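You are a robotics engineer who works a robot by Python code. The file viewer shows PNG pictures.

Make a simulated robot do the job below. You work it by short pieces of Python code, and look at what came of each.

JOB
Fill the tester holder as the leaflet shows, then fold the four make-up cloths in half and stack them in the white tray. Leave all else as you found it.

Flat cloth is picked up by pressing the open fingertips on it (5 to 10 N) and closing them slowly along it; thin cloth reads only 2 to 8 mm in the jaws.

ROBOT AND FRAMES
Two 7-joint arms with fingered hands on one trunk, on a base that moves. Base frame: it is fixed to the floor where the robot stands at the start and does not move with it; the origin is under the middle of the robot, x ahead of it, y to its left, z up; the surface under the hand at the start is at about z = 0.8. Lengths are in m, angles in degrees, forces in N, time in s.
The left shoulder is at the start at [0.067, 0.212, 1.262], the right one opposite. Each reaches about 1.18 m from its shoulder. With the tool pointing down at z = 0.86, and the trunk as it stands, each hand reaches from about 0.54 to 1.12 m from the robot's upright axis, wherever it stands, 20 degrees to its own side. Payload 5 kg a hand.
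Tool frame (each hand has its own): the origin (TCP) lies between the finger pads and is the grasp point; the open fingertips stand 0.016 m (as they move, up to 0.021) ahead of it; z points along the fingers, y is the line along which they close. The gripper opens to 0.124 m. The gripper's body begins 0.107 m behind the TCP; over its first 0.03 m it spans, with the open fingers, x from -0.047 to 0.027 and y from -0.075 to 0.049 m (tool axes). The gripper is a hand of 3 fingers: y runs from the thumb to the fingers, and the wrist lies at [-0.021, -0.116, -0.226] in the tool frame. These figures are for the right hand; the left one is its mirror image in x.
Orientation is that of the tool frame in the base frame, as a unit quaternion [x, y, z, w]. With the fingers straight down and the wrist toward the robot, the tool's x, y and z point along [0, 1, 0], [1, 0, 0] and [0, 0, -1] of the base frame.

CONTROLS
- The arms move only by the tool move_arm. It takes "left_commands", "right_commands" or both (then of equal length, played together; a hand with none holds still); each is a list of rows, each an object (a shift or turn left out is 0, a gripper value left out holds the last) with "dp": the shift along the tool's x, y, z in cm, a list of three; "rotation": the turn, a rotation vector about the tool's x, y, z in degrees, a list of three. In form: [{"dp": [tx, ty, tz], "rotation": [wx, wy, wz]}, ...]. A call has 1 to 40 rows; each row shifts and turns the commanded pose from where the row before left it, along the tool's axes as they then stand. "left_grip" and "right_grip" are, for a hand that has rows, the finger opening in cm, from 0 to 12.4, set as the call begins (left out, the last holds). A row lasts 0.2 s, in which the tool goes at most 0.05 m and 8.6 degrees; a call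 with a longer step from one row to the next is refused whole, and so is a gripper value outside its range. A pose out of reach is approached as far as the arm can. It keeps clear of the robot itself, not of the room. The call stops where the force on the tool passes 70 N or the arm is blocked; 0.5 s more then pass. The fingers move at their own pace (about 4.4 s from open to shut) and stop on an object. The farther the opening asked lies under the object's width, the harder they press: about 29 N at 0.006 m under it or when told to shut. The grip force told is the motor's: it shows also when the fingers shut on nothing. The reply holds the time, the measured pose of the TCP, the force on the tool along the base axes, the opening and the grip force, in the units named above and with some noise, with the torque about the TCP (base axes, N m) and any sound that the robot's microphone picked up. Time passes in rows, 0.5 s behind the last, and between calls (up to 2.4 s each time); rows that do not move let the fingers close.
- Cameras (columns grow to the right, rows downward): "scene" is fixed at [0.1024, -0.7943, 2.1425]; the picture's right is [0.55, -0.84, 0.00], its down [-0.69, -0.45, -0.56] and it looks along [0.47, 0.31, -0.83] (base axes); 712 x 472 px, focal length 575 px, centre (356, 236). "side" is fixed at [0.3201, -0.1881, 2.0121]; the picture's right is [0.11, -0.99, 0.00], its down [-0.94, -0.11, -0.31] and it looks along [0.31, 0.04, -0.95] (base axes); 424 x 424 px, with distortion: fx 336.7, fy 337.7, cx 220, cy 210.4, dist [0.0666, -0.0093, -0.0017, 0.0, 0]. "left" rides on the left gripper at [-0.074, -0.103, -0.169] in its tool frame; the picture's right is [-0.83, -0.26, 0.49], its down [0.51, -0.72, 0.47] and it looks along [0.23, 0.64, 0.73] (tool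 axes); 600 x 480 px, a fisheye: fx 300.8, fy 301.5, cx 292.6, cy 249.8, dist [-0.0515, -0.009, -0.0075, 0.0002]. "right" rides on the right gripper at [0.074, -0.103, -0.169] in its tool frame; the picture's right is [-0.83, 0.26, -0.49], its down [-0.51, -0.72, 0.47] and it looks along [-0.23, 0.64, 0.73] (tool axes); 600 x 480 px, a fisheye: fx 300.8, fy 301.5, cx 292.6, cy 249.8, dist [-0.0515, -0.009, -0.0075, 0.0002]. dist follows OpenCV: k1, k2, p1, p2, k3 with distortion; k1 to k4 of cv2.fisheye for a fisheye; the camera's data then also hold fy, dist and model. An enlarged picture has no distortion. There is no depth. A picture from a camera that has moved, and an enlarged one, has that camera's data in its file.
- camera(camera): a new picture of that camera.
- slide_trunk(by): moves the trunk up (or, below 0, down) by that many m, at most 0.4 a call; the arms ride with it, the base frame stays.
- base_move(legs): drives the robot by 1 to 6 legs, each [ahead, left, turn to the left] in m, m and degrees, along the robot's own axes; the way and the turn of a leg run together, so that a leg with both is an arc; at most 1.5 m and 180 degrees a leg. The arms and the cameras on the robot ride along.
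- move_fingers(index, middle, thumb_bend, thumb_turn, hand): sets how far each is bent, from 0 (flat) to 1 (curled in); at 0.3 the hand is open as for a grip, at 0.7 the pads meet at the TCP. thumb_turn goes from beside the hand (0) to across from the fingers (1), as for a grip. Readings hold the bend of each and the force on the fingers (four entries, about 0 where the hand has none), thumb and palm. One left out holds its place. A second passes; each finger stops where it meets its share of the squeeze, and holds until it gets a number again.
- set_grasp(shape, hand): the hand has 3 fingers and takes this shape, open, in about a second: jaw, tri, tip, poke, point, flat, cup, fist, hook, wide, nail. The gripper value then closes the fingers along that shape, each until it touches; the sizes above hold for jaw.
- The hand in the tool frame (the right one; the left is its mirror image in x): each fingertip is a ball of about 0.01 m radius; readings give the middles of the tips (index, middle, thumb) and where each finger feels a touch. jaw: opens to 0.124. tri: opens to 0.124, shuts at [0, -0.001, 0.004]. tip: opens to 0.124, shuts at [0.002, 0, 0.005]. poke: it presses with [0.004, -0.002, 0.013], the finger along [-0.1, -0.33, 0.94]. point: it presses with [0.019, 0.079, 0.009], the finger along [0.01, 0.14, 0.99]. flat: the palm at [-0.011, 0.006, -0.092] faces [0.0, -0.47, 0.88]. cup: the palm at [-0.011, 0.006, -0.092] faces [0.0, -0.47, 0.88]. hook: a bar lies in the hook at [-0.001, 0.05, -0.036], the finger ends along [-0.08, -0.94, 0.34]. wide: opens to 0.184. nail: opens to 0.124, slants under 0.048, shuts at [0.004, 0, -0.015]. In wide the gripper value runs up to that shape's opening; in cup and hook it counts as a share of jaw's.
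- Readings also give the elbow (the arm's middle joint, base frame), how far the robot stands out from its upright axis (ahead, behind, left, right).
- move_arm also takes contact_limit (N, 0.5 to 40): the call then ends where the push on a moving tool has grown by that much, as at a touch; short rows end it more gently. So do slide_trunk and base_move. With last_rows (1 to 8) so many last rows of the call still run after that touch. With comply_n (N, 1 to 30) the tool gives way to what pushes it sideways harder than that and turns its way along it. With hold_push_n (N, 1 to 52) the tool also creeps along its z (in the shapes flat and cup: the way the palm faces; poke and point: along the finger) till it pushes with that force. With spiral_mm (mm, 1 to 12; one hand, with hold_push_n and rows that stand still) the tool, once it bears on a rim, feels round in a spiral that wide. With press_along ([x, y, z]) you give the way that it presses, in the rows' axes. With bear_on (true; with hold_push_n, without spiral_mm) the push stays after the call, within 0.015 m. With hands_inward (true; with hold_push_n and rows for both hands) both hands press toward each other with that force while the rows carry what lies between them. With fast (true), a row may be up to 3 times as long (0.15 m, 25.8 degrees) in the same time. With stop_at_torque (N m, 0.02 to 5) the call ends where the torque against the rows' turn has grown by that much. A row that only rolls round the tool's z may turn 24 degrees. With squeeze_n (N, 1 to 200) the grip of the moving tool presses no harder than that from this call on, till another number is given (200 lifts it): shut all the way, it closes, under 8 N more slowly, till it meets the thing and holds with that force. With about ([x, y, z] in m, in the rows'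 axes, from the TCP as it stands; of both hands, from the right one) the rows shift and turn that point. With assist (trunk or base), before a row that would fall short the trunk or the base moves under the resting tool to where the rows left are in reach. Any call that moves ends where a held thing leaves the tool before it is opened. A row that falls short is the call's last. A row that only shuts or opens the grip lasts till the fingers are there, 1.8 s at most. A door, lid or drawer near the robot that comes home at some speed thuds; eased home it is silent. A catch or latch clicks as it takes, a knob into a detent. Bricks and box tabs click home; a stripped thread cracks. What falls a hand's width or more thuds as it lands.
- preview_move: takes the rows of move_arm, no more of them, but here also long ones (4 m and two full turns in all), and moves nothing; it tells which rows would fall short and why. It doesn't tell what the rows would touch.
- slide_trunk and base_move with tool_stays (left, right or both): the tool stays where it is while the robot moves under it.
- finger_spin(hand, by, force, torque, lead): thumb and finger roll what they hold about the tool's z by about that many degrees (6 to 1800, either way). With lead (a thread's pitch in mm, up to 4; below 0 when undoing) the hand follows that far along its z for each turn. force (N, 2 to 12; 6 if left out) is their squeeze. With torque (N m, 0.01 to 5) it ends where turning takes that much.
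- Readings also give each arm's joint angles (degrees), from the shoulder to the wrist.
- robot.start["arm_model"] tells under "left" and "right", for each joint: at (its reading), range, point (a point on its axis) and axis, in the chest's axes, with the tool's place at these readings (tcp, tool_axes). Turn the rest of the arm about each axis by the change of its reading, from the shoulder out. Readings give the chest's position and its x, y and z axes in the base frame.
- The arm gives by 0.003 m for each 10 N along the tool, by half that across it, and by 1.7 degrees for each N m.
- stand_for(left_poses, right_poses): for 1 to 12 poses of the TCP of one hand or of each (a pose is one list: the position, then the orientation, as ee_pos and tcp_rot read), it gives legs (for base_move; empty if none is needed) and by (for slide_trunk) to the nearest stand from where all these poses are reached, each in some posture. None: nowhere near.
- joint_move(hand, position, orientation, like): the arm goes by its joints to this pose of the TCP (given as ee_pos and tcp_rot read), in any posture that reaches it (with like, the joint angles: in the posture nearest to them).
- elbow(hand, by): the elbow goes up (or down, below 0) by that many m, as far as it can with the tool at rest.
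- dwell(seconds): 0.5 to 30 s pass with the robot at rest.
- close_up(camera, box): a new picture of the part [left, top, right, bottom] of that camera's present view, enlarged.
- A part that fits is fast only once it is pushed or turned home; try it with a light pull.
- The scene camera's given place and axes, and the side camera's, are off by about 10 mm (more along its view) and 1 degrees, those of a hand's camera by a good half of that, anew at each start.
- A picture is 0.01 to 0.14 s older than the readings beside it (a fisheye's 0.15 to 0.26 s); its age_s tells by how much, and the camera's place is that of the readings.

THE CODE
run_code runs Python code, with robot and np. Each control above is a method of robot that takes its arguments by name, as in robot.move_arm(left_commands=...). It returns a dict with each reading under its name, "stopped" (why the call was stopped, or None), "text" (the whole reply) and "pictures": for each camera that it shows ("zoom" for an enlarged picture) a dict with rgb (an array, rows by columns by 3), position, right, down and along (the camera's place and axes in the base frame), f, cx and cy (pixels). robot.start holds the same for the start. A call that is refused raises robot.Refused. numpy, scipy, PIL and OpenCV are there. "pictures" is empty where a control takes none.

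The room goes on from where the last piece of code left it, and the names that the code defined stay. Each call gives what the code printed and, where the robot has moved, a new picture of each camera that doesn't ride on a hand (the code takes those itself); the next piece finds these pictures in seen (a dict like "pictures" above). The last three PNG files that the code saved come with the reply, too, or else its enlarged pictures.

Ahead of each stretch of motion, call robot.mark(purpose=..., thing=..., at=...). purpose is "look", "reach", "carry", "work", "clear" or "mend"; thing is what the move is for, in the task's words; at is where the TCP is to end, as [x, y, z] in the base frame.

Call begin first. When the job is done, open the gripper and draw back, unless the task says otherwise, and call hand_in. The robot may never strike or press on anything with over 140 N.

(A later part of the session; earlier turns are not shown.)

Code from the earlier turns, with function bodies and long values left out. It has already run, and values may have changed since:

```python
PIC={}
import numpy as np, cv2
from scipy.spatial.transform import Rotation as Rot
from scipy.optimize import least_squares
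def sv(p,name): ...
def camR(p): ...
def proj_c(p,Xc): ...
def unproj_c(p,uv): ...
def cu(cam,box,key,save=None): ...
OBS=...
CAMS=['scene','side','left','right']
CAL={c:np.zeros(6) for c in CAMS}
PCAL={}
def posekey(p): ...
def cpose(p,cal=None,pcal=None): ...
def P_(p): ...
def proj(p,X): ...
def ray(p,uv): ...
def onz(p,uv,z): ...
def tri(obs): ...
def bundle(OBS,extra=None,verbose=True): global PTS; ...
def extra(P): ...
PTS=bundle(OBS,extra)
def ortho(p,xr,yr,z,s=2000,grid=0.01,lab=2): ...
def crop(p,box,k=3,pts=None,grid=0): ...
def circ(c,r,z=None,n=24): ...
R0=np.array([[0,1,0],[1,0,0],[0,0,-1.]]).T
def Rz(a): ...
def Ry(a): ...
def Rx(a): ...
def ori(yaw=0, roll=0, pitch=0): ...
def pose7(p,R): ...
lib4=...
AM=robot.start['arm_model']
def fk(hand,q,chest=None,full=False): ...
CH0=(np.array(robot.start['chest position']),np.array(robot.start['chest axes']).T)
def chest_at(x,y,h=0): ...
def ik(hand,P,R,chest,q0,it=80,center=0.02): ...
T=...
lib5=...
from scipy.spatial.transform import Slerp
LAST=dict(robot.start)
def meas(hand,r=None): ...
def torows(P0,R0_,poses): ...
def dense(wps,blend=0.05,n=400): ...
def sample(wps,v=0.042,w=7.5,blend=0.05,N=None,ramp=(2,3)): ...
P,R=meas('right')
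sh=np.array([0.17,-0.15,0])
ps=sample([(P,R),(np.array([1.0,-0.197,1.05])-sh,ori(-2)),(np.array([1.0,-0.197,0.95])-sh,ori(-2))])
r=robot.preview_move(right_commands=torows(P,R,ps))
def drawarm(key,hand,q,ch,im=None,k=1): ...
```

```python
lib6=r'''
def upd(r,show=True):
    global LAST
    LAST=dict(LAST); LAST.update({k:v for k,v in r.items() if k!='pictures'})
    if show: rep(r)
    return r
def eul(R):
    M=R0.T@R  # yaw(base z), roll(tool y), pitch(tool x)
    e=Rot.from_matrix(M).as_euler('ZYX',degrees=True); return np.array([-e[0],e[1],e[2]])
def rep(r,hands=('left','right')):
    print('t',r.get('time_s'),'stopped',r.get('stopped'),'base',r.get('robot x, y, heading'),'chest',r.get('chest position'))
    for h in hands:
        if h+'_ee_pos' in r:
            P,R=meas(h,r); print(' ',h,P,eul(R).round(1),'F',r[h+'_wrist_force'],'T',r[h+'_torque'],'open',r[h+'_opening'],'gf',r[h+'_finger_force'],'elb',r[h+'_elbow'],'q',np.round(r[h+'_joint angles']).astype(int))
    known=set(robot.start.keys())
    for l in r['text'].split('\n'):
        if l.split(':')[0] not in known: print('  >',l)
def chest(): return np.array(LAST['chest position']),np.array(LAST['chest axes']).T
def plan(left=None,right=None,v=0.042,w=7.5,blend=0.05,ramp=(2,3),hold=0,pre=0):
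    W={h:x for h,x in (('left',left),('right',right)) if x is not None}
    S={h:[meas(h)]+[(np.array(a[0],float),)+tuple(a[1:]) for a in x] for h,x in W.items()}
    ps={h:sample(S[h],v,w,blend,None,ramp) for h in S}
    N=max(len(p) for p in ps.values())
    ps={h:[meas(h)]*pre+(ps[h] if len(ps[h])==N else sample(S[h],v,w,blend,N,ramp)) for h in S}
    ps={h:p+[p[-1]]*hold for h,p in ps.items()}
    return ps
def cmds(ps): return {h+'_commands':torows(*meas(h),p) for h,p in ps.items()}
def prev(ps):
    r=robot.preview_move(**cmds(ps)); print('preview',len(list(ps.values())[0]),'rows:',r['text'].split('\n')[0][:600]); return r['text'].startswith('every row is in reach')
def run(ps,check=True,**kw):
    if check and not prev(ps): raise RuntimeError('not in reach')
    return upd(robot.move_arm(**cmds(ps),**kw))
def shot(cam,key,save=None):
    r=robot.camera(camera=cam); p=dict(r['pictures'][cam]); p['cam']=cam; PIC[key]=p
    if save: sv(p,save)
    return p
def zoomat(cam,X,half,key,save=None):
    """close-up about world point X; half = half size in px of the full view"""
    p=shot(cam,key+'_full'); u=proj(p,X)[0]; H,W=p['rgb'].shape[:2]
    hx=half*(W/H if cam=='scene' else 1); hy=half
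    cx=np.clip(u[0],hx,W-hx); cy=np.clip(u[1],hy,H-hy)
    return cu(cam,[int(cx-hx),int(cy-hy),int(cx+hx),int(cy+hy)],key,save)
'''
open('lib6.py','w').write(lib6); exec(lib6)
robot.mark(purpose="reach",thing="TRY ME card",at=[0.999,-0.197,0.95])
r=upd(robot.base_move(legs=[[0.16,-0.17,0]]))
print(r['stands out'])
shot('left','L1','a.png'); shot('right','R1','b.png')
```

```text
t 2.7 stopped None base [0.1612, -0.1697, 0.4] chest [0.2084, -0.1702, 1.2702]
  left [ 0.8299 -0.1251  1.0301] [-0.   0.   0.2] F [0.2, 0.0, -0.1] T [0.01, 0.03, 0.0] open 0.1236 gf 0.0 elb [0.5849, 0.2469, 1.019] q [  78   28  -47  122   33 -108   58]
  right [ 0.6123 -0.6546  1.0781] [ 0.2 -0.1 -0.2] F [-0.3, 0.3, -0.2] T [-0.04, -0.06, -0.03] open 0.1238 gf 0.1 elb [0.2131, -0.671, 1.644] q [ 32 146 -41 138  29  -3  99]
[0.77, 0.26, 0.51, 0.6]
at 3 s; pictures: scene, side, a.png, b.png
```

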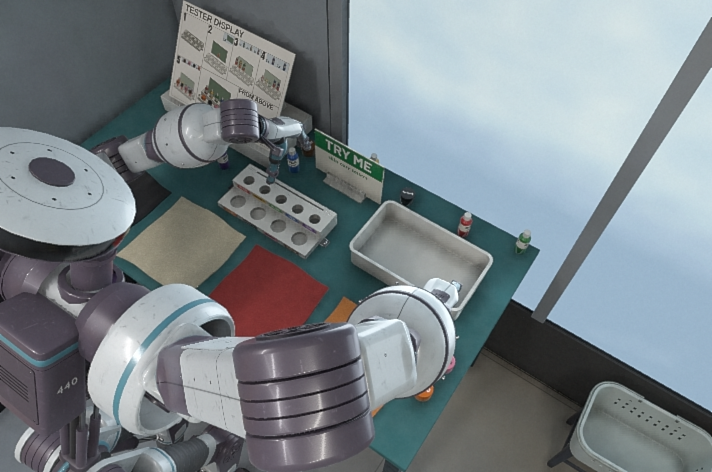

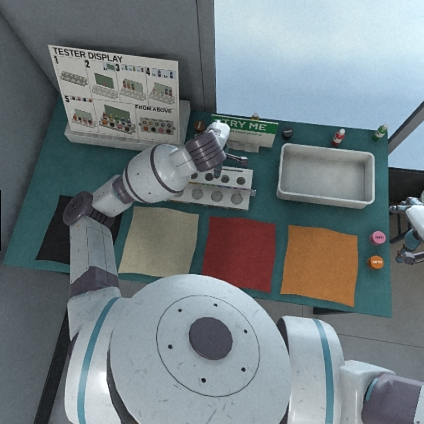

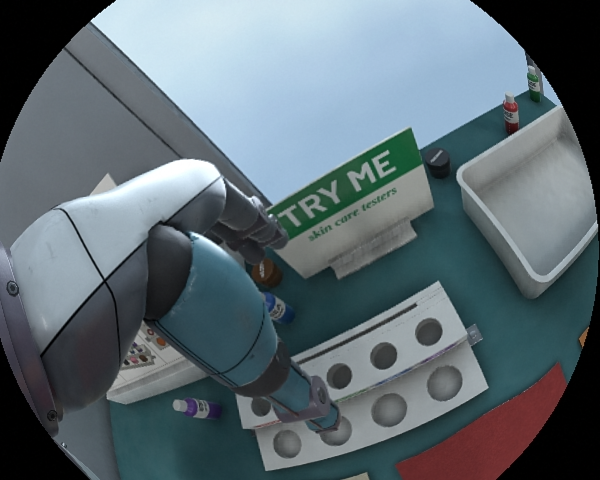

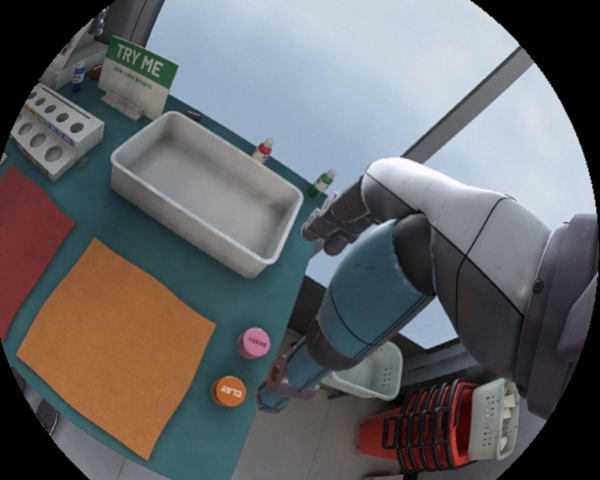

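```python
lib7=r'''
from scipy.ndimage import map_coordinates, gaussian_filter
def samp(p,X,sig=0.7):
    p=P_(p)
    if '_g' not in p: p['_g']=gaussian_filter(np.asarray(p['rgb']).astype(float),(sig,sig,0))
    uv=proj(p,X)-0.5
    return np.stack([map_coordinates(p['_g'][:,:,c],[uv[:,1],uv[:,0]],order=1,cval=np.nan) for c in range(3)],1)
def fitcirc(p,c,r,win=0.004,sign=1,ang=None,n=72,free_r=False):
    """sign=+1: brighter outside. returns centre (3D on plane), inlier share, radius"""
    c=np.array(c,float); t=np.linspace(0,2*np.pi,n,endpoint=False) if ang is None else np.radians(np.linspace(ang[0],ang[1],n))
    D=np.c_[np.cos(t),np.sin(t),0*t]; rr=r
    for w in (win,win*0.5,0.0012):
        s=np.arange(-w,w+1e-9,0.0001); X=c+D[:,None,:]*(rr+s)[None,:,None]
        I=samp(p,X.reshape(-1,3)).reshape(n,len(s),3); G=np.gradient(I,axis=1)
        G=np.nan_to_num(sign*G.sum(2) if sign else np.linalg.norm(G,axis=2)); k=G.argmax(1); g=G.max(1)
        ok=(k>0)&(k<len(s)-1)&(g>0.15*np.percentile(g,80)); E=(c+D*(rr+s[k])[:,None])[ok,:2]
        if ok.sum()<8: return c,0,rr
        f=lambda x:(np.linalg.norm(E-x[:2],axis=1)-(x[2] if free_r else r))*1000
        so=least_squares(f,np.r_[c[:2],rr],loss='cauchy',f_scale=0.3); c[:2]=so.x[:2]
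        if free_r: rr=so.x[2]
    return c,(np.abs(f(so.x))<0.4).sum()/n,rr
HR={**{'b%d'%i:0.0165 for i in range(1,6)},**{'j%d'%i:0.0225 for i in range(1,5)}}
def autoholes(key,names=None,win=0.005,add=True,minq=0.6,show=True):
    out={}
    H,W=PIC[key]['rgb'].shape[:2]
    for n in (names or HR):
        u=proj(key,PTS[n])[0]
        if not(0<u[0]<W and 0<u[1]<H): continue
        c,q,rr=fitcirc(key,PTS[n],HR[n],win)
        if show: print(key,n,((c-PTS[n])[:2]*1000).round(1),'q %.2f'%q)
        if q>=minq:
            out[n]=c
            if add: OBS.setdefault(key,{})[n]=tuple(proj(key,c)[0])
    return out
'''
open('lib7.py','w').write(lib7); exec(lib7)
p=cu('left',[230,270,500,480],'L1h','a.png')
p=cu('left',[255,110,460,300],'L1c','b.png')
p=cu('right',[130,200,300,470],'R1o','c.png')
for k in ['S0h','D0h','L0h','L1h']: autoholes(k)
for n in ['b3','j3']: print(fitcirc('L1h',PTS[n],HR[n],free_r=True))
```

```text
S0h b1 [ 0.2 -0.2] q 0.96
S0h b2 [ 0.1 -0.3] q 0.97
S0h b3 [ 0.  -0.2] q 0.99
S0h b4 [ 0.1 -0.1] q 0.99
S0h b5 [-0.  -0.3] q 0.99
S0h j1 [ 0.2 -0.2] q 0.92
S0h j2 [ 0.2 -0.2] q 0.94
S0h j3 [ 0.1 -0.3] q 0.93
S0h j4 [ 0.4 -0.2] q 0.96
D0h b1 [ 0.1 -0.3] q 0.90
D0h b2 [ 0.  -0.3] q 0.92
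D0h b3 [ 0.  -0.2] q 0.93
D0h b4 [ 0.1 -0. ] q 0.90
D0h b5 [-0.  -0.3] q 0.89
D0h j1 [ 0.1 -0.3] q 0.72
D0h j2 [ 0.1 -0.1] q 0.86
D0h j3 [ 0.  -0.2] q 0.81
D0h j4 [ 0.4 -0.2] q 0.89
L0h b1 [0.4 0.4] q 0.76
L0h b2 [0.3 0.1] q 0.76
L0h b3 [0.2 0.2] q 0.90
L0h b4 [0.2 0.3] q 0.90
L0h b5 [0.2 0.1] q 0.83
L0h j1 [0.  0.2] q 0.83
L0h j2 [0.1 0.4] q 0.86
L0h j3 [0.1 0.1] q 0.96
L0h j4 [0.4 0.3] q 0.93
L1h b1 [ 1.1 -1.5] q 0.46
L1h b2 [-0.5 -5.8] q 0.15
L1h b3 [ 1.2 -1.6] q 0.76
L1h b4 [ 1.4 -1.8] q 0.74
L1h b5 [ 1.4 -2.2] q 0.71
L1h j1 [ 0.9 -1.9] q 0.71
L1h j2 [ 1.  -1.8] q 0.54
L1h j3 [ 1.2 -2. ] q 0.68
L1h j4 [ 0.9 -2.2] q 0.42
(array([ 0.8196, -0.0905,  0.8559]), np.float64(0.7638888888888888), np.float64(0.01650455835476895))
(array([ 0.7565, -0.1265,  0.8288]), np.float64(0.6944444444444444), np.float64(0.022447180887007118))
at 3 s; pictures: a.png, b.png, c.png
```

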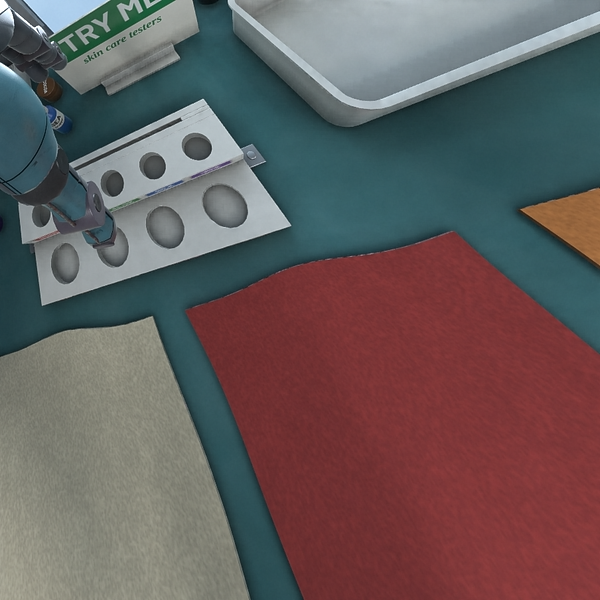

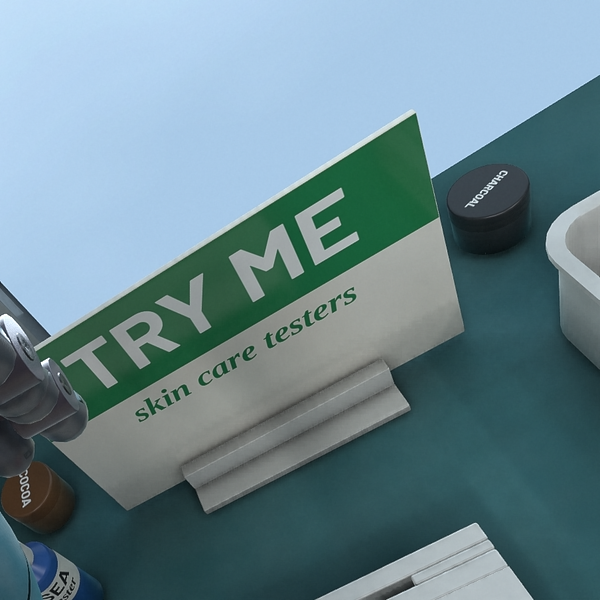

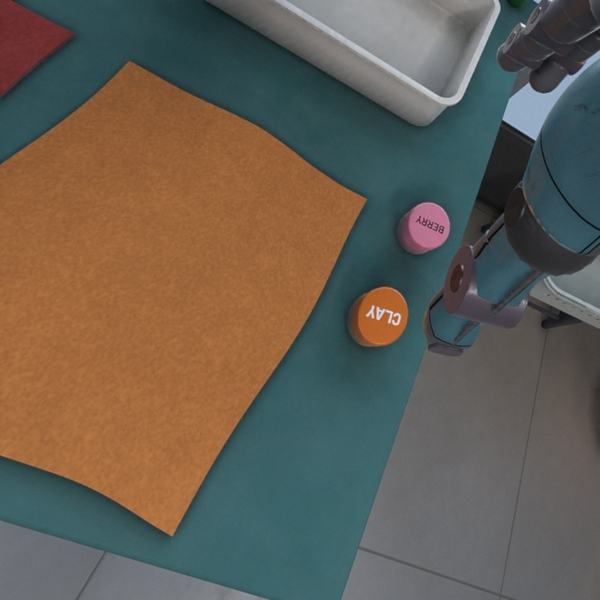

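```python
OBS['L1h'].update(uBR=(204,99),lFR=(292,226),lFL=(43,305),beFR=(153,316),reFL=(186,309),reFR=(453,231),orFL=(520,209),scR=(250,154),cBL=(81,95),cBR=(199,32))
OBS['L1c']=dict(cTR=(415,111),cBR=(464,331),cBL=(127,510),CHAR=(488,192),COCOA=(26,489),uBR=(476,523))
OBS['R1o']=dict(orFL=(130,61),orFR=(367,199),orNR=(172,536),reFR=(74,34),BERRY=(429,225),CLAY=(383,316))
OBS['S0o']['orNR']=(311,446)
OBS['D0c'].pop('cBL')
p=cu('right',[235,115,345,215],'R1b','a.png')
p=cu('right',[60,25,200,135],'R1c','b.png')
p=cu('left',[215,175,365,445],'L1f')
P,R=meas('left'); tips=np.array(LAST['left_fingertips'])@R.T+P
def sphere_outline(key,c,r,n=16):
    pos,_=cpose(P_(key)); d=c-pos; d/=np.linalg.norm(d); a=np.cross(d,[0,1,0.1]); a/=np.linalg.norm(a); b=np.cross(d,a)
    t=np.linspace(0,2*np.pi,n,endpoint=False); return c+r*(np.outer(np.cos(t),a)+np.outer(np.sin(t),b))
sv(crop('L1f',[0,0,600,600],2,np.vstack([sphere_outline('L1f',t,0.01) for t in tips]+[tips])),'c.png')
```

```text
at 3 s; pictures: a.png, b.png, c.png
```

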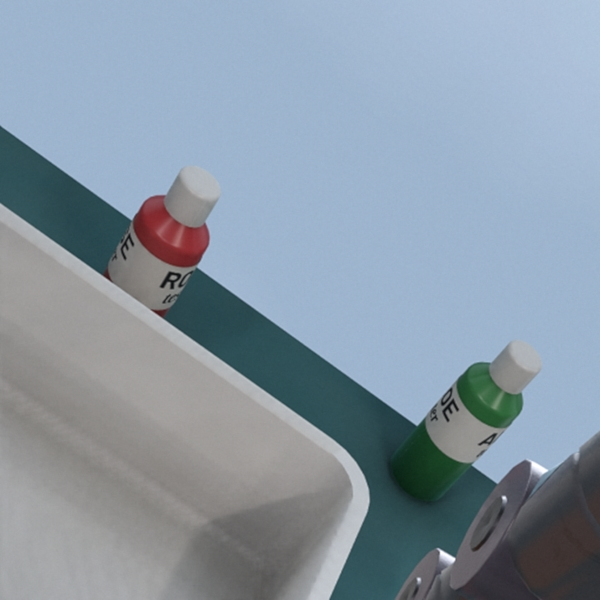

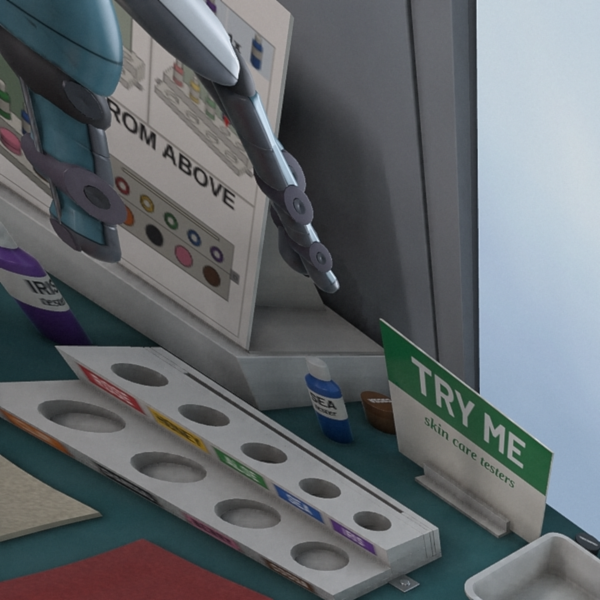

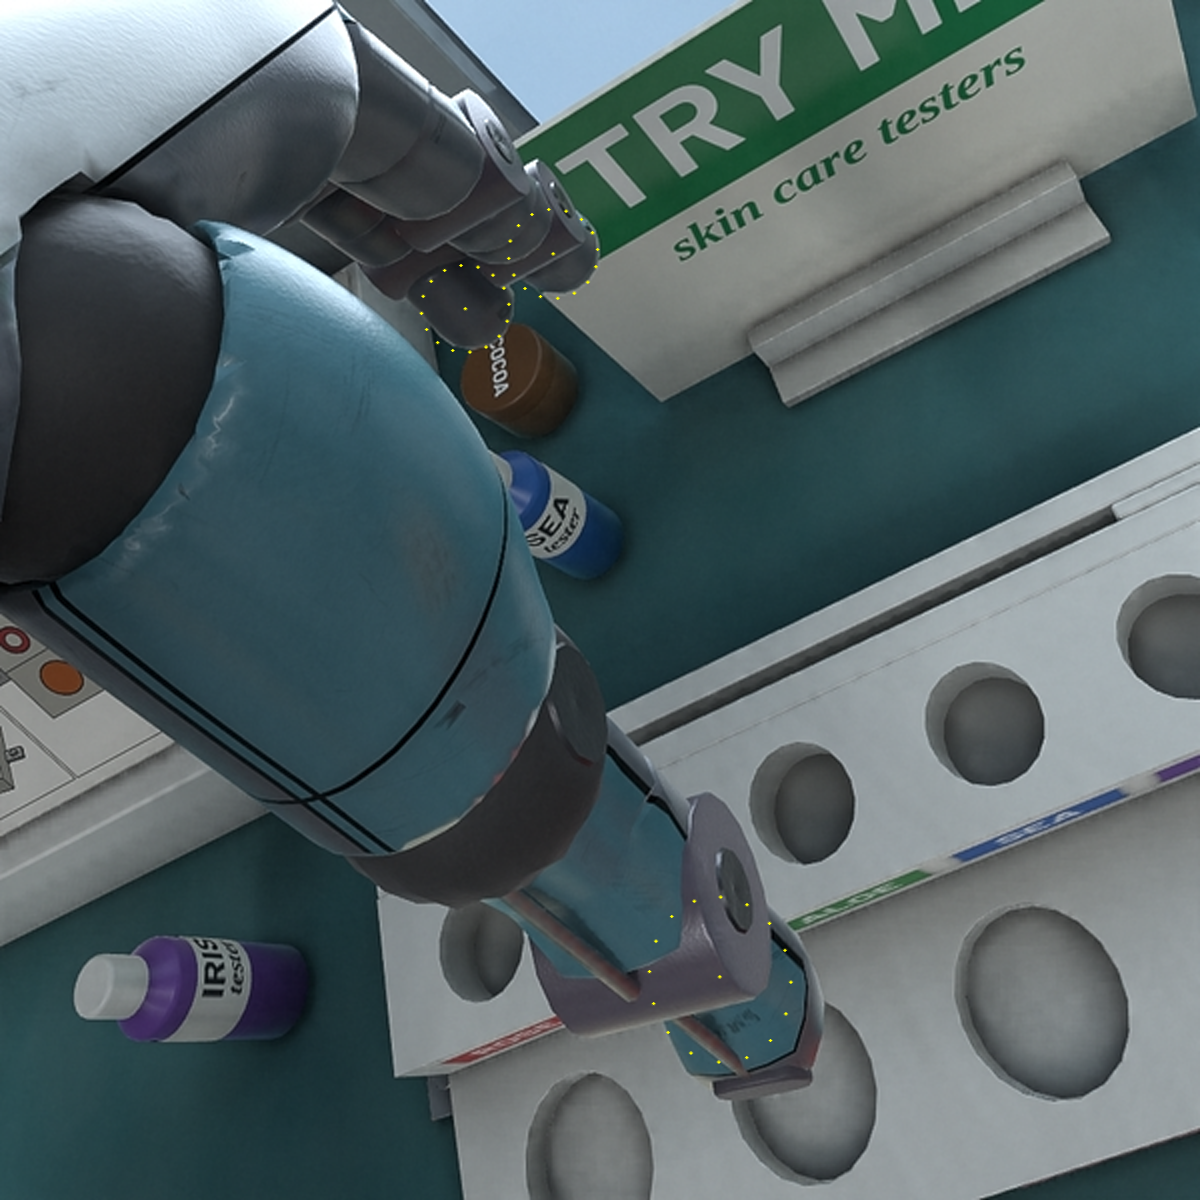

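```python
OBS['R1b']=dict(ROSE=(201,182),ALOE=(525,355))
OBS['R1c']=dict(cTL=(380,320),cTR=(552,452),cBL=(399,451),SEA=(316,361),COCOA=(378,398),uFL=(55,346),uBL=(160,347),uBR=(439,528),uFR=(387,549),beFR=(102,513),reFL=(142,539),scR=(406,583))
OBS['L1f']=dict(IRIS=(46,493),cBL=(332,200.5),cBR=(597,59),COCOA=(251,185))
PTS=bundle(OBS,extra,False)
for k in ['R1c','L1f','L1h','R0h','R0c']: autoholes(k,win=0.003,show=False)
PTS=bundle(OBS,extra)
for n,v in PTS.items(): print(n,v)
sv(np.vstack([ortho(k,(0.84,0.875),(-0.23,0.05),PTS['b3'][2],4000,0.005,2) for k in ['S0h','D0h','L0h','L1f','L1c']]),'a.png')
sv(np.vstack([ortho(k,(0.98,1.02),(-0.33,-0.06),PTS['cTL'][2],4000,0.005,2) for k in ['S0c','D0c','L0c','L1c','R0c']]),'b.png')
```

```text
scene [ 5.6  0.5 -8.2] [-0.44  0.43 -0.65]
side [-0.1 -3.   4.2] [-0.   -0.04  0.2 ]
left [-0.5 -2.3  4.5] [ 0.29 -0.33  0.2 ]
right [-3.   2.5 -8.4] [-0.1   0.08 -0.31]
('left', np.float64(0.566), np.float64(-0.031), np.float64(1.199)) [ 0.7 -1.   0.2] [ 0.09 -0.03  0.05]
('left', np.float64(0.726), np.float64(-0.198), np.float64(1.199)) [-0.   0.9 -0.2] [-0.04 -0.03 -0.07]
('right', np.float64(0.346), np.float64(-0.413), np.float64(1.246)) [-0.5 -0.4  0.8] [-0.06 -0.03  0.01]
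('right', np.float64(0.508), np.float64(-0.582), np.float64(1.246)) [-0.7  0.9 -0.8] [0.01 0.05 0.02]
S0h rms 0.41 []
D0h rms 0.31 []
L0h rms 0.60 [('uFL', [-2.2, -1.7])]
R0h rms 0.45 []
R0c rms 0.29 []
L0c rms 0.85 [('CHAR', [-2.5, -0.5])]
S0c rms 0.59 []
D0c rms 0.67 []
S0o rms 0.80 []
D0o rms 0.63 []
R0o rms 0.66 []
D0r rms 0.48 []
S0b rms 0.53 []
S0t rms 0.32 []
D0t rms 0.35 []
L1h rms 0.52 []
L1c rms 0.45 []
R1o rms 0.32 []
R1b rms 0.21 []
R1c rms 0.68 [('COCOA', [1.8, 1.9])]
L1f rms 0.70 []
b1 [0.825  0.0299 0.8534]
b2 [ 0.8236 -0.0295  0.8535]
b3 [ 0.8225 -0.089   0.8534]
b4 [ 0.8211 -0.1486  0.8536]
b5 [ 0.8199 -0.208   0.8535]
j1 [0.7623 0.024  0.8255]
j2 [ 0.7608 -0.0504  0.8255]
j3 [ 0.7591 -0.1248  0.8255]
j4 [ 0.7577 -0.1992  0.8256]
uBL [0.8756 0.068  0.8535]
uBR [ 0.8689 -0.2484  0.8533]
uFL [0.7989 0.0698 0.8535]
uFR [ 0.7927 -0.2469  0.8534]
lFL [0.7282 0.0711 0.8255]
lFR [ 0.7211 -0.2454  0.8254]
beFR [ 0.6872 -0.0662  0.81  ]
reFL [ 0.6834 -0.1048  0.8109]
scR [ 0.7955 -0.2595  0.8102]
beFL [0.6924 0.1817 0.8108]
blFR [0.6858 0.2135 0.8111]
IRIS [0.8525 0.1564 0.8966]
SEA [ 0.9604 -0.0271  0.8963]
cTL [ 1.009  -0.0793  0.97  ]
cTR [ 0.9992 -0.3156  0.9705]
cBL [ 1.0032 -0.0786  0.8121]
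cBR [ 0.9935 -0.3157  0.8121]
COCOA [ 1.0419 -0.0227  0.8427]
CHAR [ 1.0516 -0.3713  0.8426]
HONEY [ 1.0765 -0.2369  0.8964]
orFL [ 0.6834 -0.3986  0.8112]
orFR [ 0.6703 -0.6445  0.8122]
BERRY [ 0.6637 -0.7062  0.8424]
CLAY [ 0.5758 -0.6962  0.8426]
reFR [ 0.6827 -0.3512  0.8113]
orNR [ 0.4209 -0.6283  0.8114]
orNL [ 0.4345 -0.3822  0.8114]
reNR [ 0.4333 -0.3484  0.8108]
ROSE [ 1.0389 -0.5616  0.8964]
beNL [0.4433 0.189  0.8111]
beNR [ 0.4378 -0.0584  0.8107]
ALOE [ 1.0769 -0.7185  0.8964]
tabFR [ 1.1093 -0.7673  0.8087]
at 3 s; pictures: a.png, b.png
```

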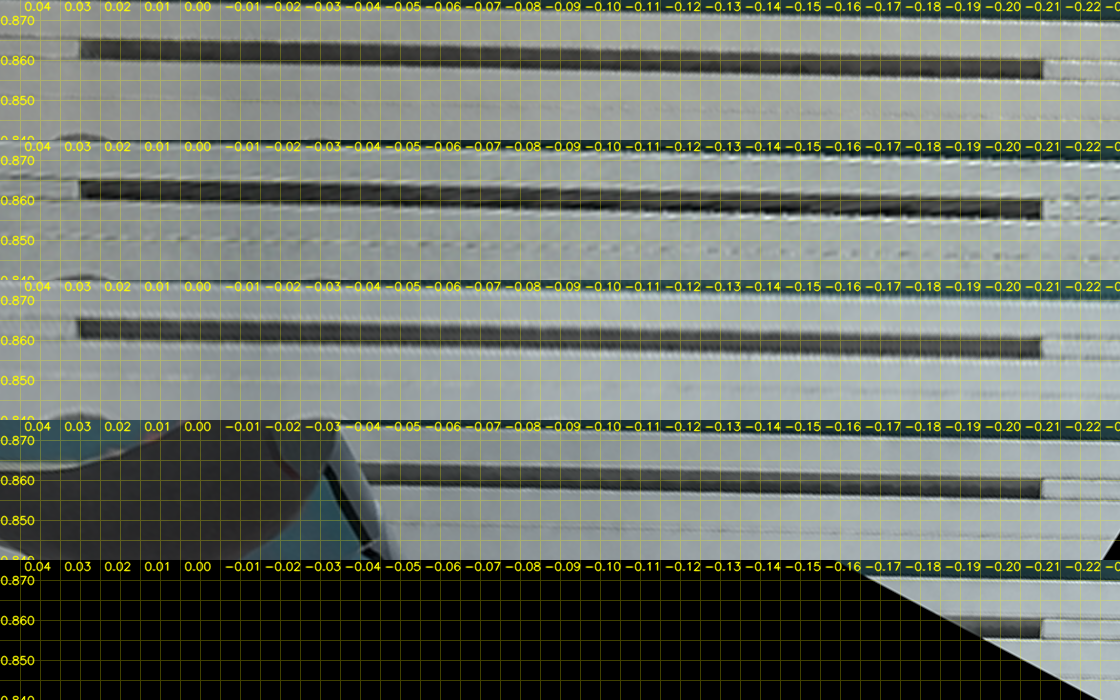

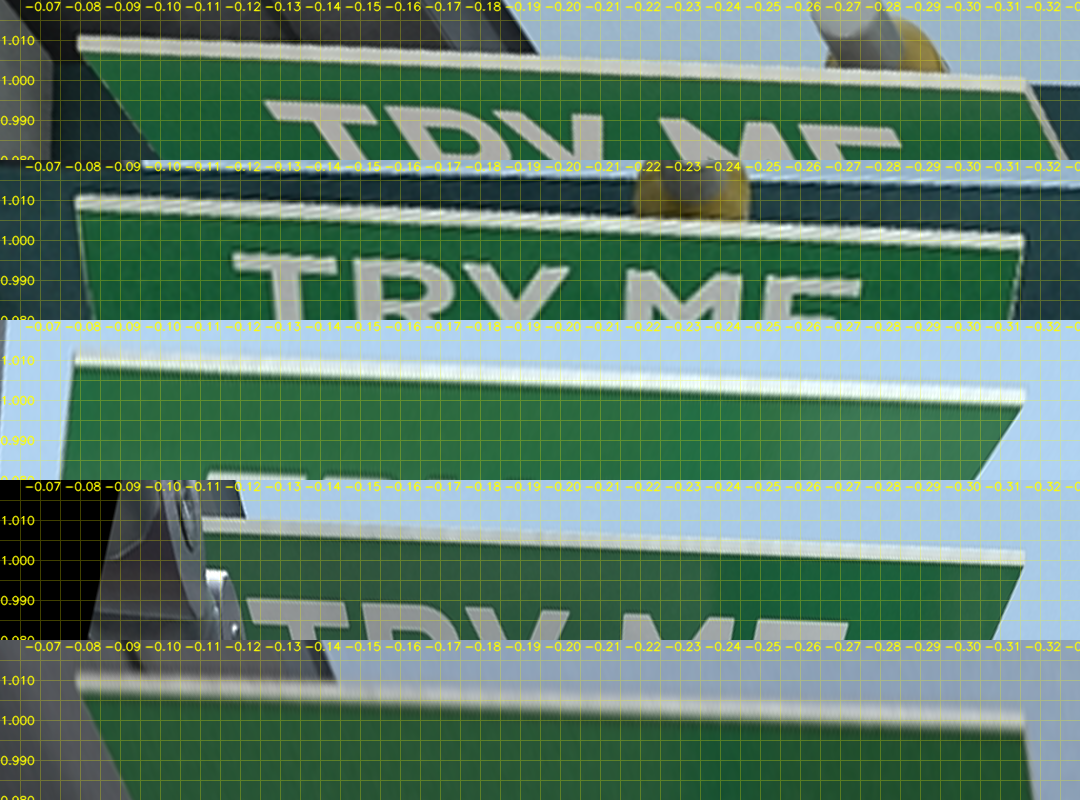

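```python
Rc=ori(-2.4,0,1.7)
robot.mark(purpose="reach",thing="TRY ME card",at=[1.004,-0.1975,0.948])
ps=plan(left=[([1.005,-0.1975,1.03],Rc,0.04),([1.004,-0.1975,0.948],Rc)],v=0.035)
run(ps,left_grip=4.0)
print(LAST['left_fingertips'])
shot('left','L2','a.png')
zoomat('scene',[1.0,-0.1975,0.95],50,'S2','b.png')
zoomat('side',[1.0,-0.1975,0.95],40,'D2','c.png');
```

```text
preview 10 rows: every row is in reach
t 5.2 stopped None base [0.1612, -0.1697, 0.4] chest [0.2085, -0.1703, 1.2702]
  left [ 1.0041 -0.1972  0.9484] [-2.3 -0.   1.6] F [0.0, -0.1, 0.3] T [0.02, 0.02, 0.01] open 0.0399 gf 0.1 elb [0.6311, 0.1511, 1.0292] q [ 83  16 -53  89  28 -89  47]
  right [ 0.6123 -0.6547  1.0781] [ 0.2 -0.1 -0.2] F [0.0, 0.0, -0.1] T [0.0, -0.02, 0.0] open 0.1238 gf 0.1 elb [0.2131, -0.671, 1.644] q [ 32 146 -41 138  29  -3  99]
  > left joints allow a turn about the tool's z of: [140.0, -50.0]
[[-0.0082, 0.0297, 0.0049], [0.015, 0.0293, 0.0045], [-0.0006, -0.0298, 0.0031]]
at 5 s; pictures: scene, side, a.png, b.png, c.png
```

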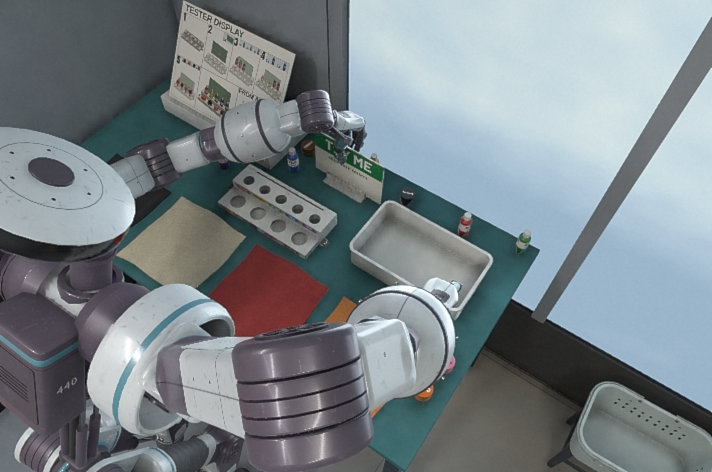

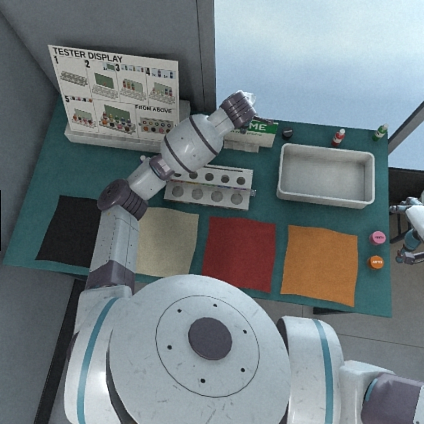

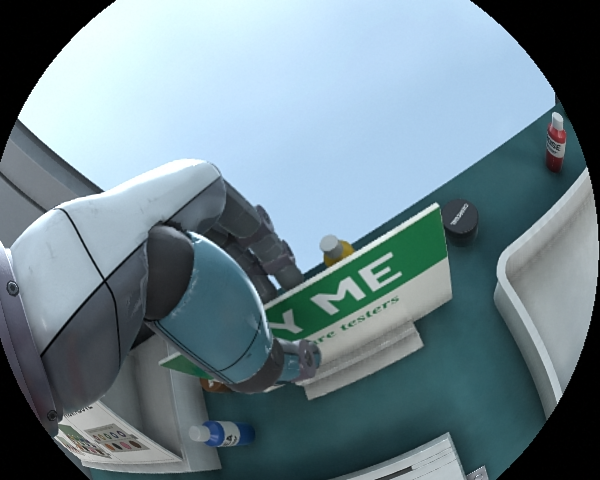

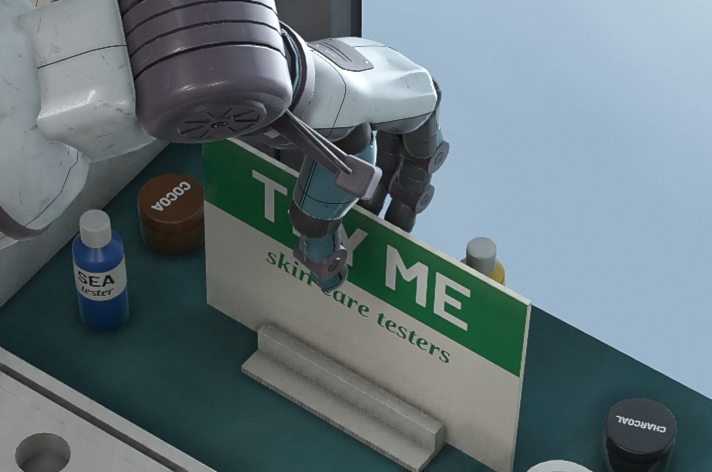

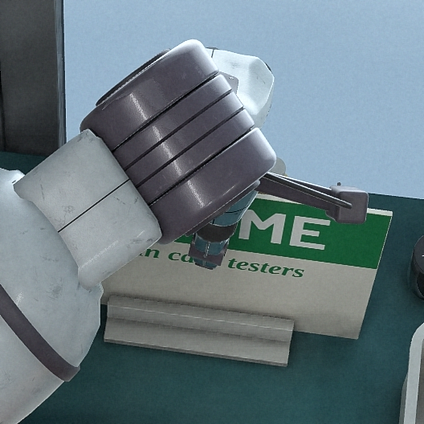

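```python
p=cu('left',[300,170,500,370],'L2c'); p=cu('left',[165,340,335,470],'L2s'); p=cu('right',[60,10,200,125],'R2c','c.png')
allp=np.array(list(PTS.values()))
sv(crop('L2c',[0,0,600,600],2,allp),'a.png'); sv(crop('L2s',[0,0,600,600],2,allp),'b.png')
for k in ['L2c','L2s']:
    print(k,{n:proj(k,v)[0].round(1).tolist() for n,v in PTS.items() if (proj(k,v)>0).all() and (proj(k,v)<600).all()})
```

```text
L2c {'cTR': [325.9, 131.0], 'cBR': [371.2, 354.5], 'CHAR': [397.3, 152.9], 'HONEY': [57.5, 224.5]}
L2s {'SEA': [150.1, 361.3], 'cTL': [69.8, 119.7], 'cBL': [385.3, 176.8], 'COCOA': [229.4, 136.8]}
at 5 s; pictures: c.png, a.png, b.png
```

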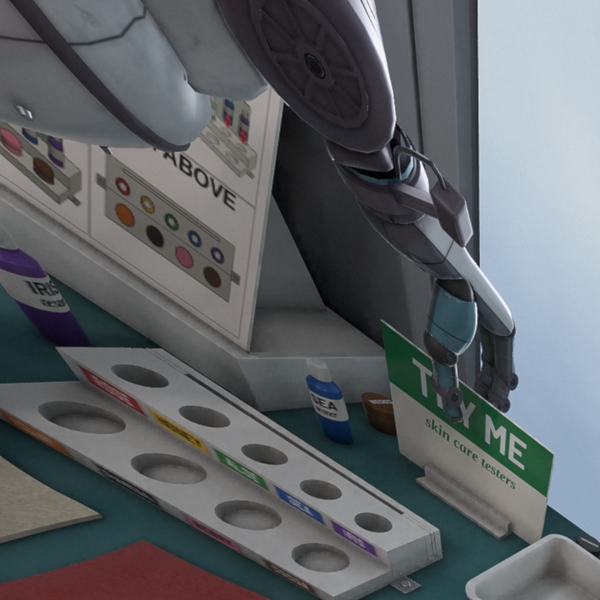

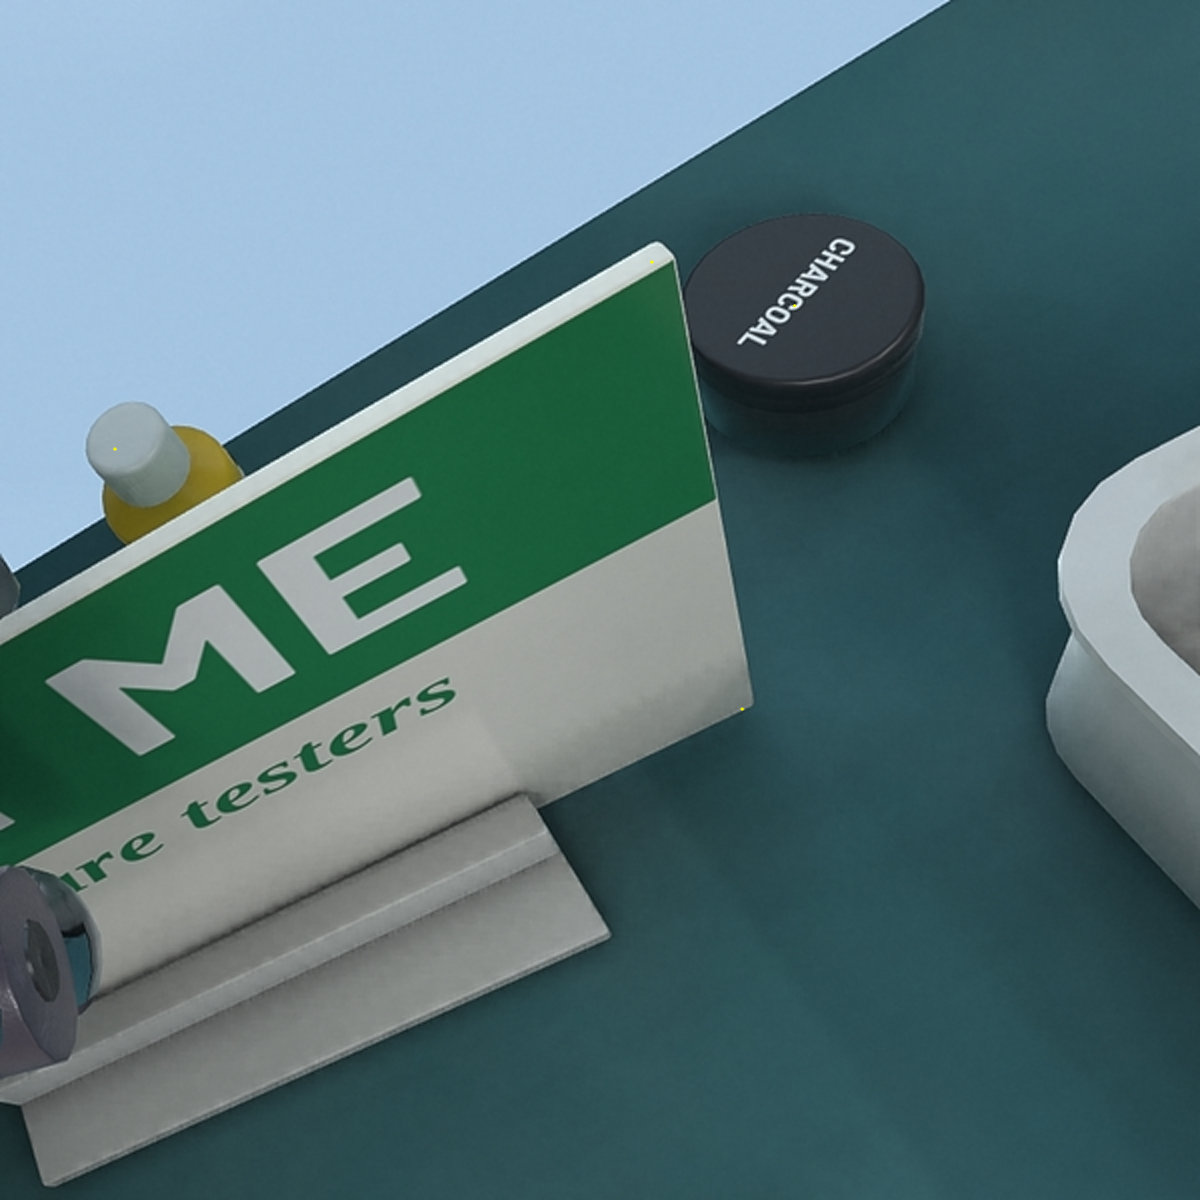

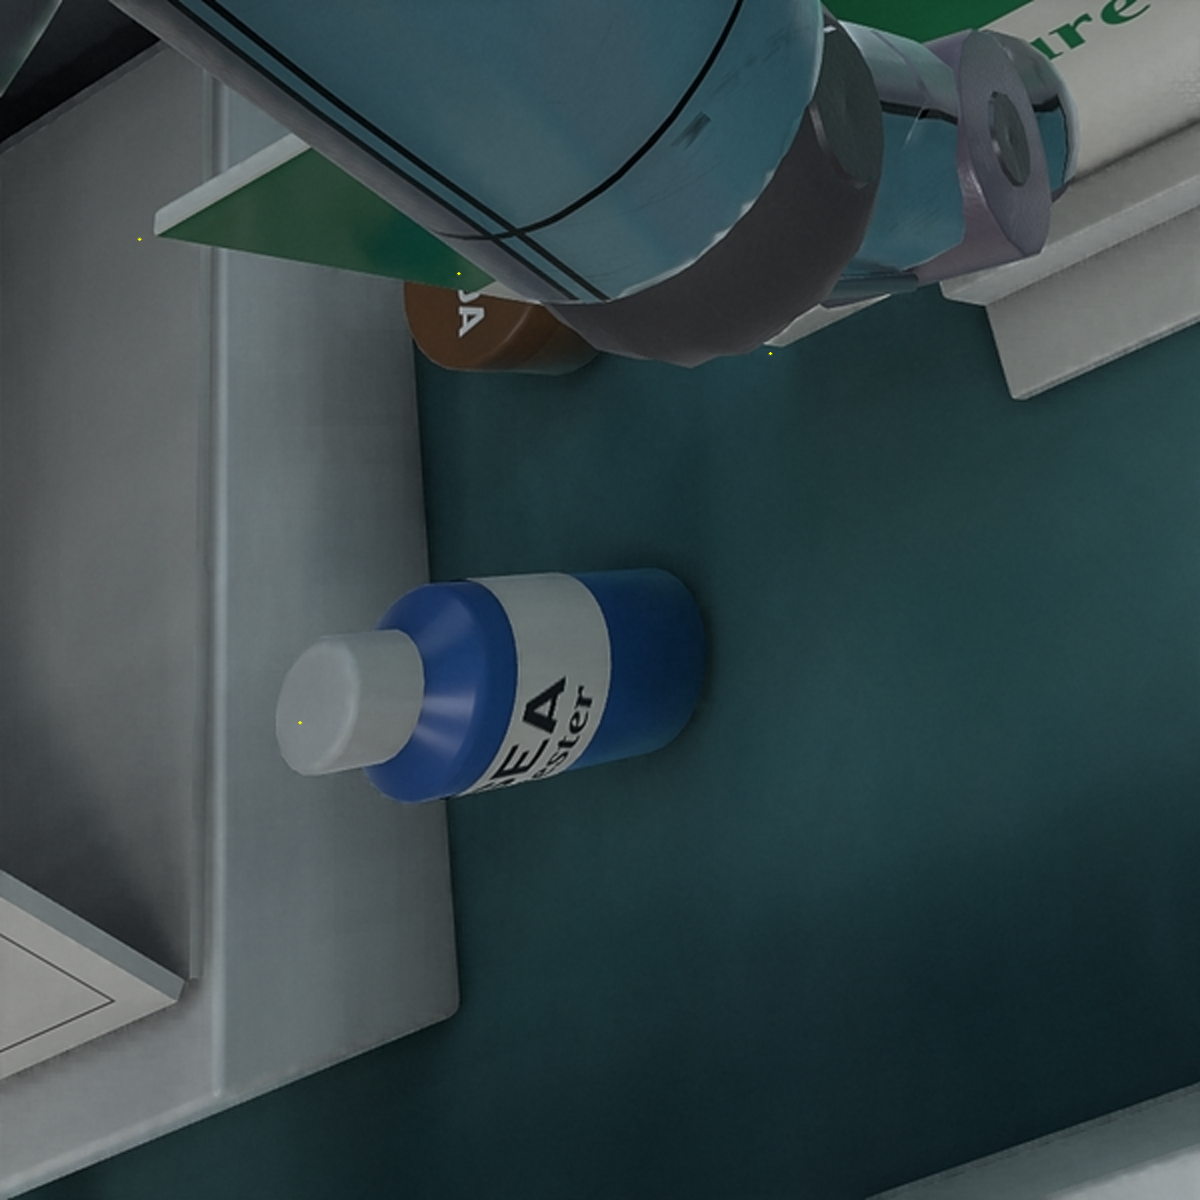

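```python
OBS['L2c']=dict(cTR=(334,127),cBR=(376,352),CHAR=(402,148),HONEY=(63.5,219.5))
OBS['L2s']=dict(SEA=(158,354),cTL=(78,113))
PTS=bundle(OBS,extra,False)
for c in CAMS: print(c,np.round(CAL[c][:3]*1000,1),np.round(np.degrees(CAL[c][3:]),2))
for k,v in PCAL.items(): print(k,np.round(v[:3]*1000,1),np.round(np.degrees(v[3:]),2))
for n in ['cTL','cTR','cBL','cBR','b3','HONEY','SEA']: print(n,PTS[n])
def tool_true(hand,key):
    """tool pose in the fitted world, from the pose correction of a hand picture"""
    P,R=meas(hand); p=PIC[key]; e=PCAL.get(posekey(p),np.zeros(6)); Re=Rot.from_rotvec(e[3:]).as_matrix(); c=np.array(p['position'])
    return c+e[:3]+Re@(P-c),Re@R
Pt,Rt=tool_true('left','L2c'); print('card top mid in tool',Rt.T@((PTS['cTL']+PTS['cTR'])/2-Pt))
def still(n): return [dict(dp=[0,0,0],rotation=[0,0,0])]*n
robot.mark(purpose="reach",thing="TRY ME card",at=[1.004,-0.1975,0.948])
r=upd(robot.move_arm(left_commands=still(1),left_grip=0.0,squeeze_n=22))
print(LAST['left_fingertips'],LAST['left_finger forces'])
zoomat('scene',[1.0,-0.1975,0.9],50,'S3','b.png');shot('left','L3','a.png');
```

```text
scene [  5.2   0.6 -10.1] [-0.45  0.48 -0.6 ]
side [-0.3 -2.8  3.3] [ 0.02 -0.02  0.26]
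left [-0.7 -2.4  5.2] [ 0.23 -0.33  0.24]
right [-2.9  3.  -8.2] [-0.14  0.1  -0.27]
('left', np.float64(0.566), np.float64(-0.031), np.float64(1.199)) [ 0.7 -1.3  0.1] [ 0.07 -0.05  0.  ]
('left', np.float64(0.726), np.float64(-0.198), np.float64(1.199)) [ 0.1  0.3 -0.5] [-0.07 -0.05 -0.12]
('left', np.float64(0.902), np.float64(-0.267), np.float64(1.12)) [0.  1.  0.3] [0.06 0.05 0.09]
('right', np.float64(0.346), np.float64(-0.413), np.float64(1.246)) [-0.5 -0.2  0.7] [-0.06 -0.03  0.01]
('right', np.float64(0.508), np.float64(-0.582), np.float64(1.246)) [-0.7  0.6 -0.8] [0.01 0.05 0.01]
cTL [ 1.0102 -0.0796  0.9691]
cTR [ 0.9999 -0.3163  0.9695]
cBL [ 1.0042 -0.079   0.8109]
cBR [ 0.9941 -0.3163  0.811 ]
b3 [ 0.8233 -0.0892  0.8523]
HONEY [ 1.0777 -0.238   0.8954]
SEA [ 0.9615 -0.0273  0.8952]
card top mid in tool [-0.002   0.0007 -0.0206]
t 7.4 stopped None base [0.1612, -0.1697, 0.4] chest [0.2086, -0.1704, 1.2702]
  left [ 1.0043 -0.1971  0.9485] [-2.3  0.1  1.5] F [0.4, 0.2, -0.3] T [-0.05, -0.04, -0.03] open 0.001 gf 22.0 elb [0.6299, 0.151, 1.029] q [ 83  16 -53  89  28 -89  47]
  right [ 0.6124 -0.6547  1.0779] [ 0.2 -0.1 -0.2] F [0.1, 0.1, 0.0] T [-0.02, 0.01, 0.0] open 0.1238 gf 0.1 elb [0.2131, -0.671, 1.644] q [ 32 146 -41 138  29  -3  99]
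  > left_mean force: [0.13, 0.02, 0.18]
  > left_touch: [[-0.0076, -0.0009, 0.0052], [0.0161, -0.0011, 0.0041], [-0.0005, -0.0051, 0.0016]]
  > right_mean force: [-0.12, 0.07, -0.05]
  > left joints allow a turn about the tool's z of: [140.0, -50.0]
[[-0.0077, 0.0062, 0.0041], [0.0162, 0.0059, 0.0043], [0.0007, -0.0129, 0.0031]] [13.2, 6.6, 0.1, 0.0, 19.6, 0.1]
at 7 s; pictures: scene, side, b.png, a.png
```

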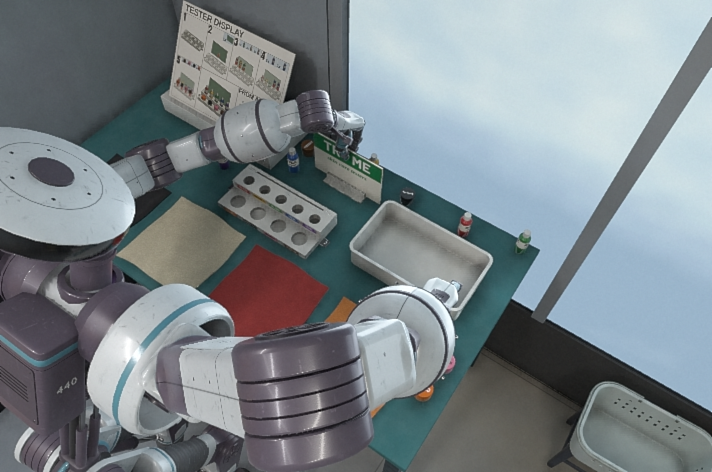

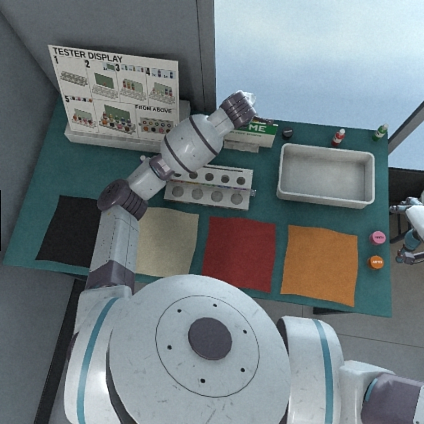

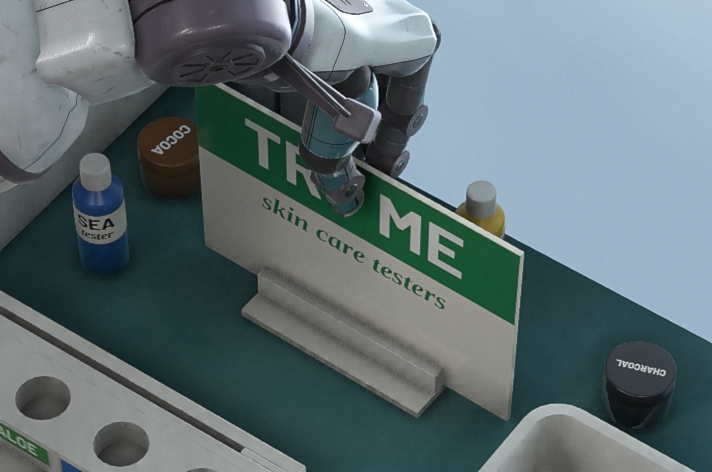

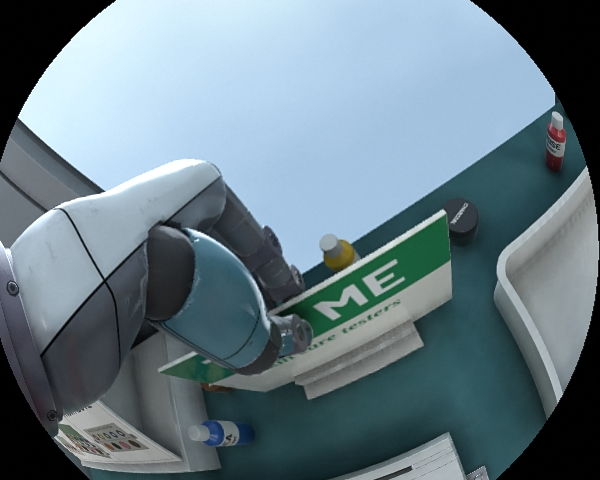

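```python
robot.mark(purpose="carry",thing="TRY ME card",at=[0.864,-0.091,0.968])
Rc0=meas('left')[1]; Rs=ori(-1.2,0,1.0)
ps=plan(left=[([1.004,-0.197,1.016],Rc0,0.03),([0.92,-0.18,1.018],Rs,0.04),([0.864,-0.092,1.012],Rs,0.02),([0.864,-0.092,1.002],Rs)],v=0.025,ramp=(4,5))
run(ps)
print(LAST['left_fingertips'],LAST['left_finger forces'])
shot('left','L4','a.png'); zoomat('scene',[0.86,-0.09,0.89],55,'S4','b.png'); zoomat('right',[0.86,-0.09,0.89],48,'R4','c.png');
```

```text
preview 15 rows: every row is in reach
t 10.8 stopped None base [0.1612, -0.1697, 0.4] chest [0.2085, -0.1704, 1.2699]
  left [ 0.8644 -0.0925  1.0017] [-1.3 -0.1  1.2] F [0.2, -0.1, -0.1] T [0.03, 0.05, 0.01] open 0.0007 gf 22.0 elb [0.567, 0.2711, 1.0149] q [  76   32  -46  117   34 -102   52]
  right [ 0.6123 -0.6548  1.078 ] [ 0.2 -0.1 -0.2] F [-0.2, 0.1, 0.0] T [-0.01, -0.02, 0.0] open 0.1238 gf 0.0 elb [0.2131, -0.671, 1.644] q [ 32 146 -41 138  29  -3 100]
  > left_touch: [[-0.0083, -0.0011, 0.0039], [0.0148, -0.0011, 0.0037], [-0.0004, -0.0047, 0.0025]]
  > left joints allow a turn about the tool's z of: [230.0, -100.0]
[[-0.0081, 0.0054, 0.005], [0.0151, 0.0078, 0.0038], [0.0006, -0.0129, 0.0028]] [12.6, 6.6, 0.1, 0.0, 19.1, 0.0]
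at 11 s; pictures: scene, side, a.png, b.png, c.png
```

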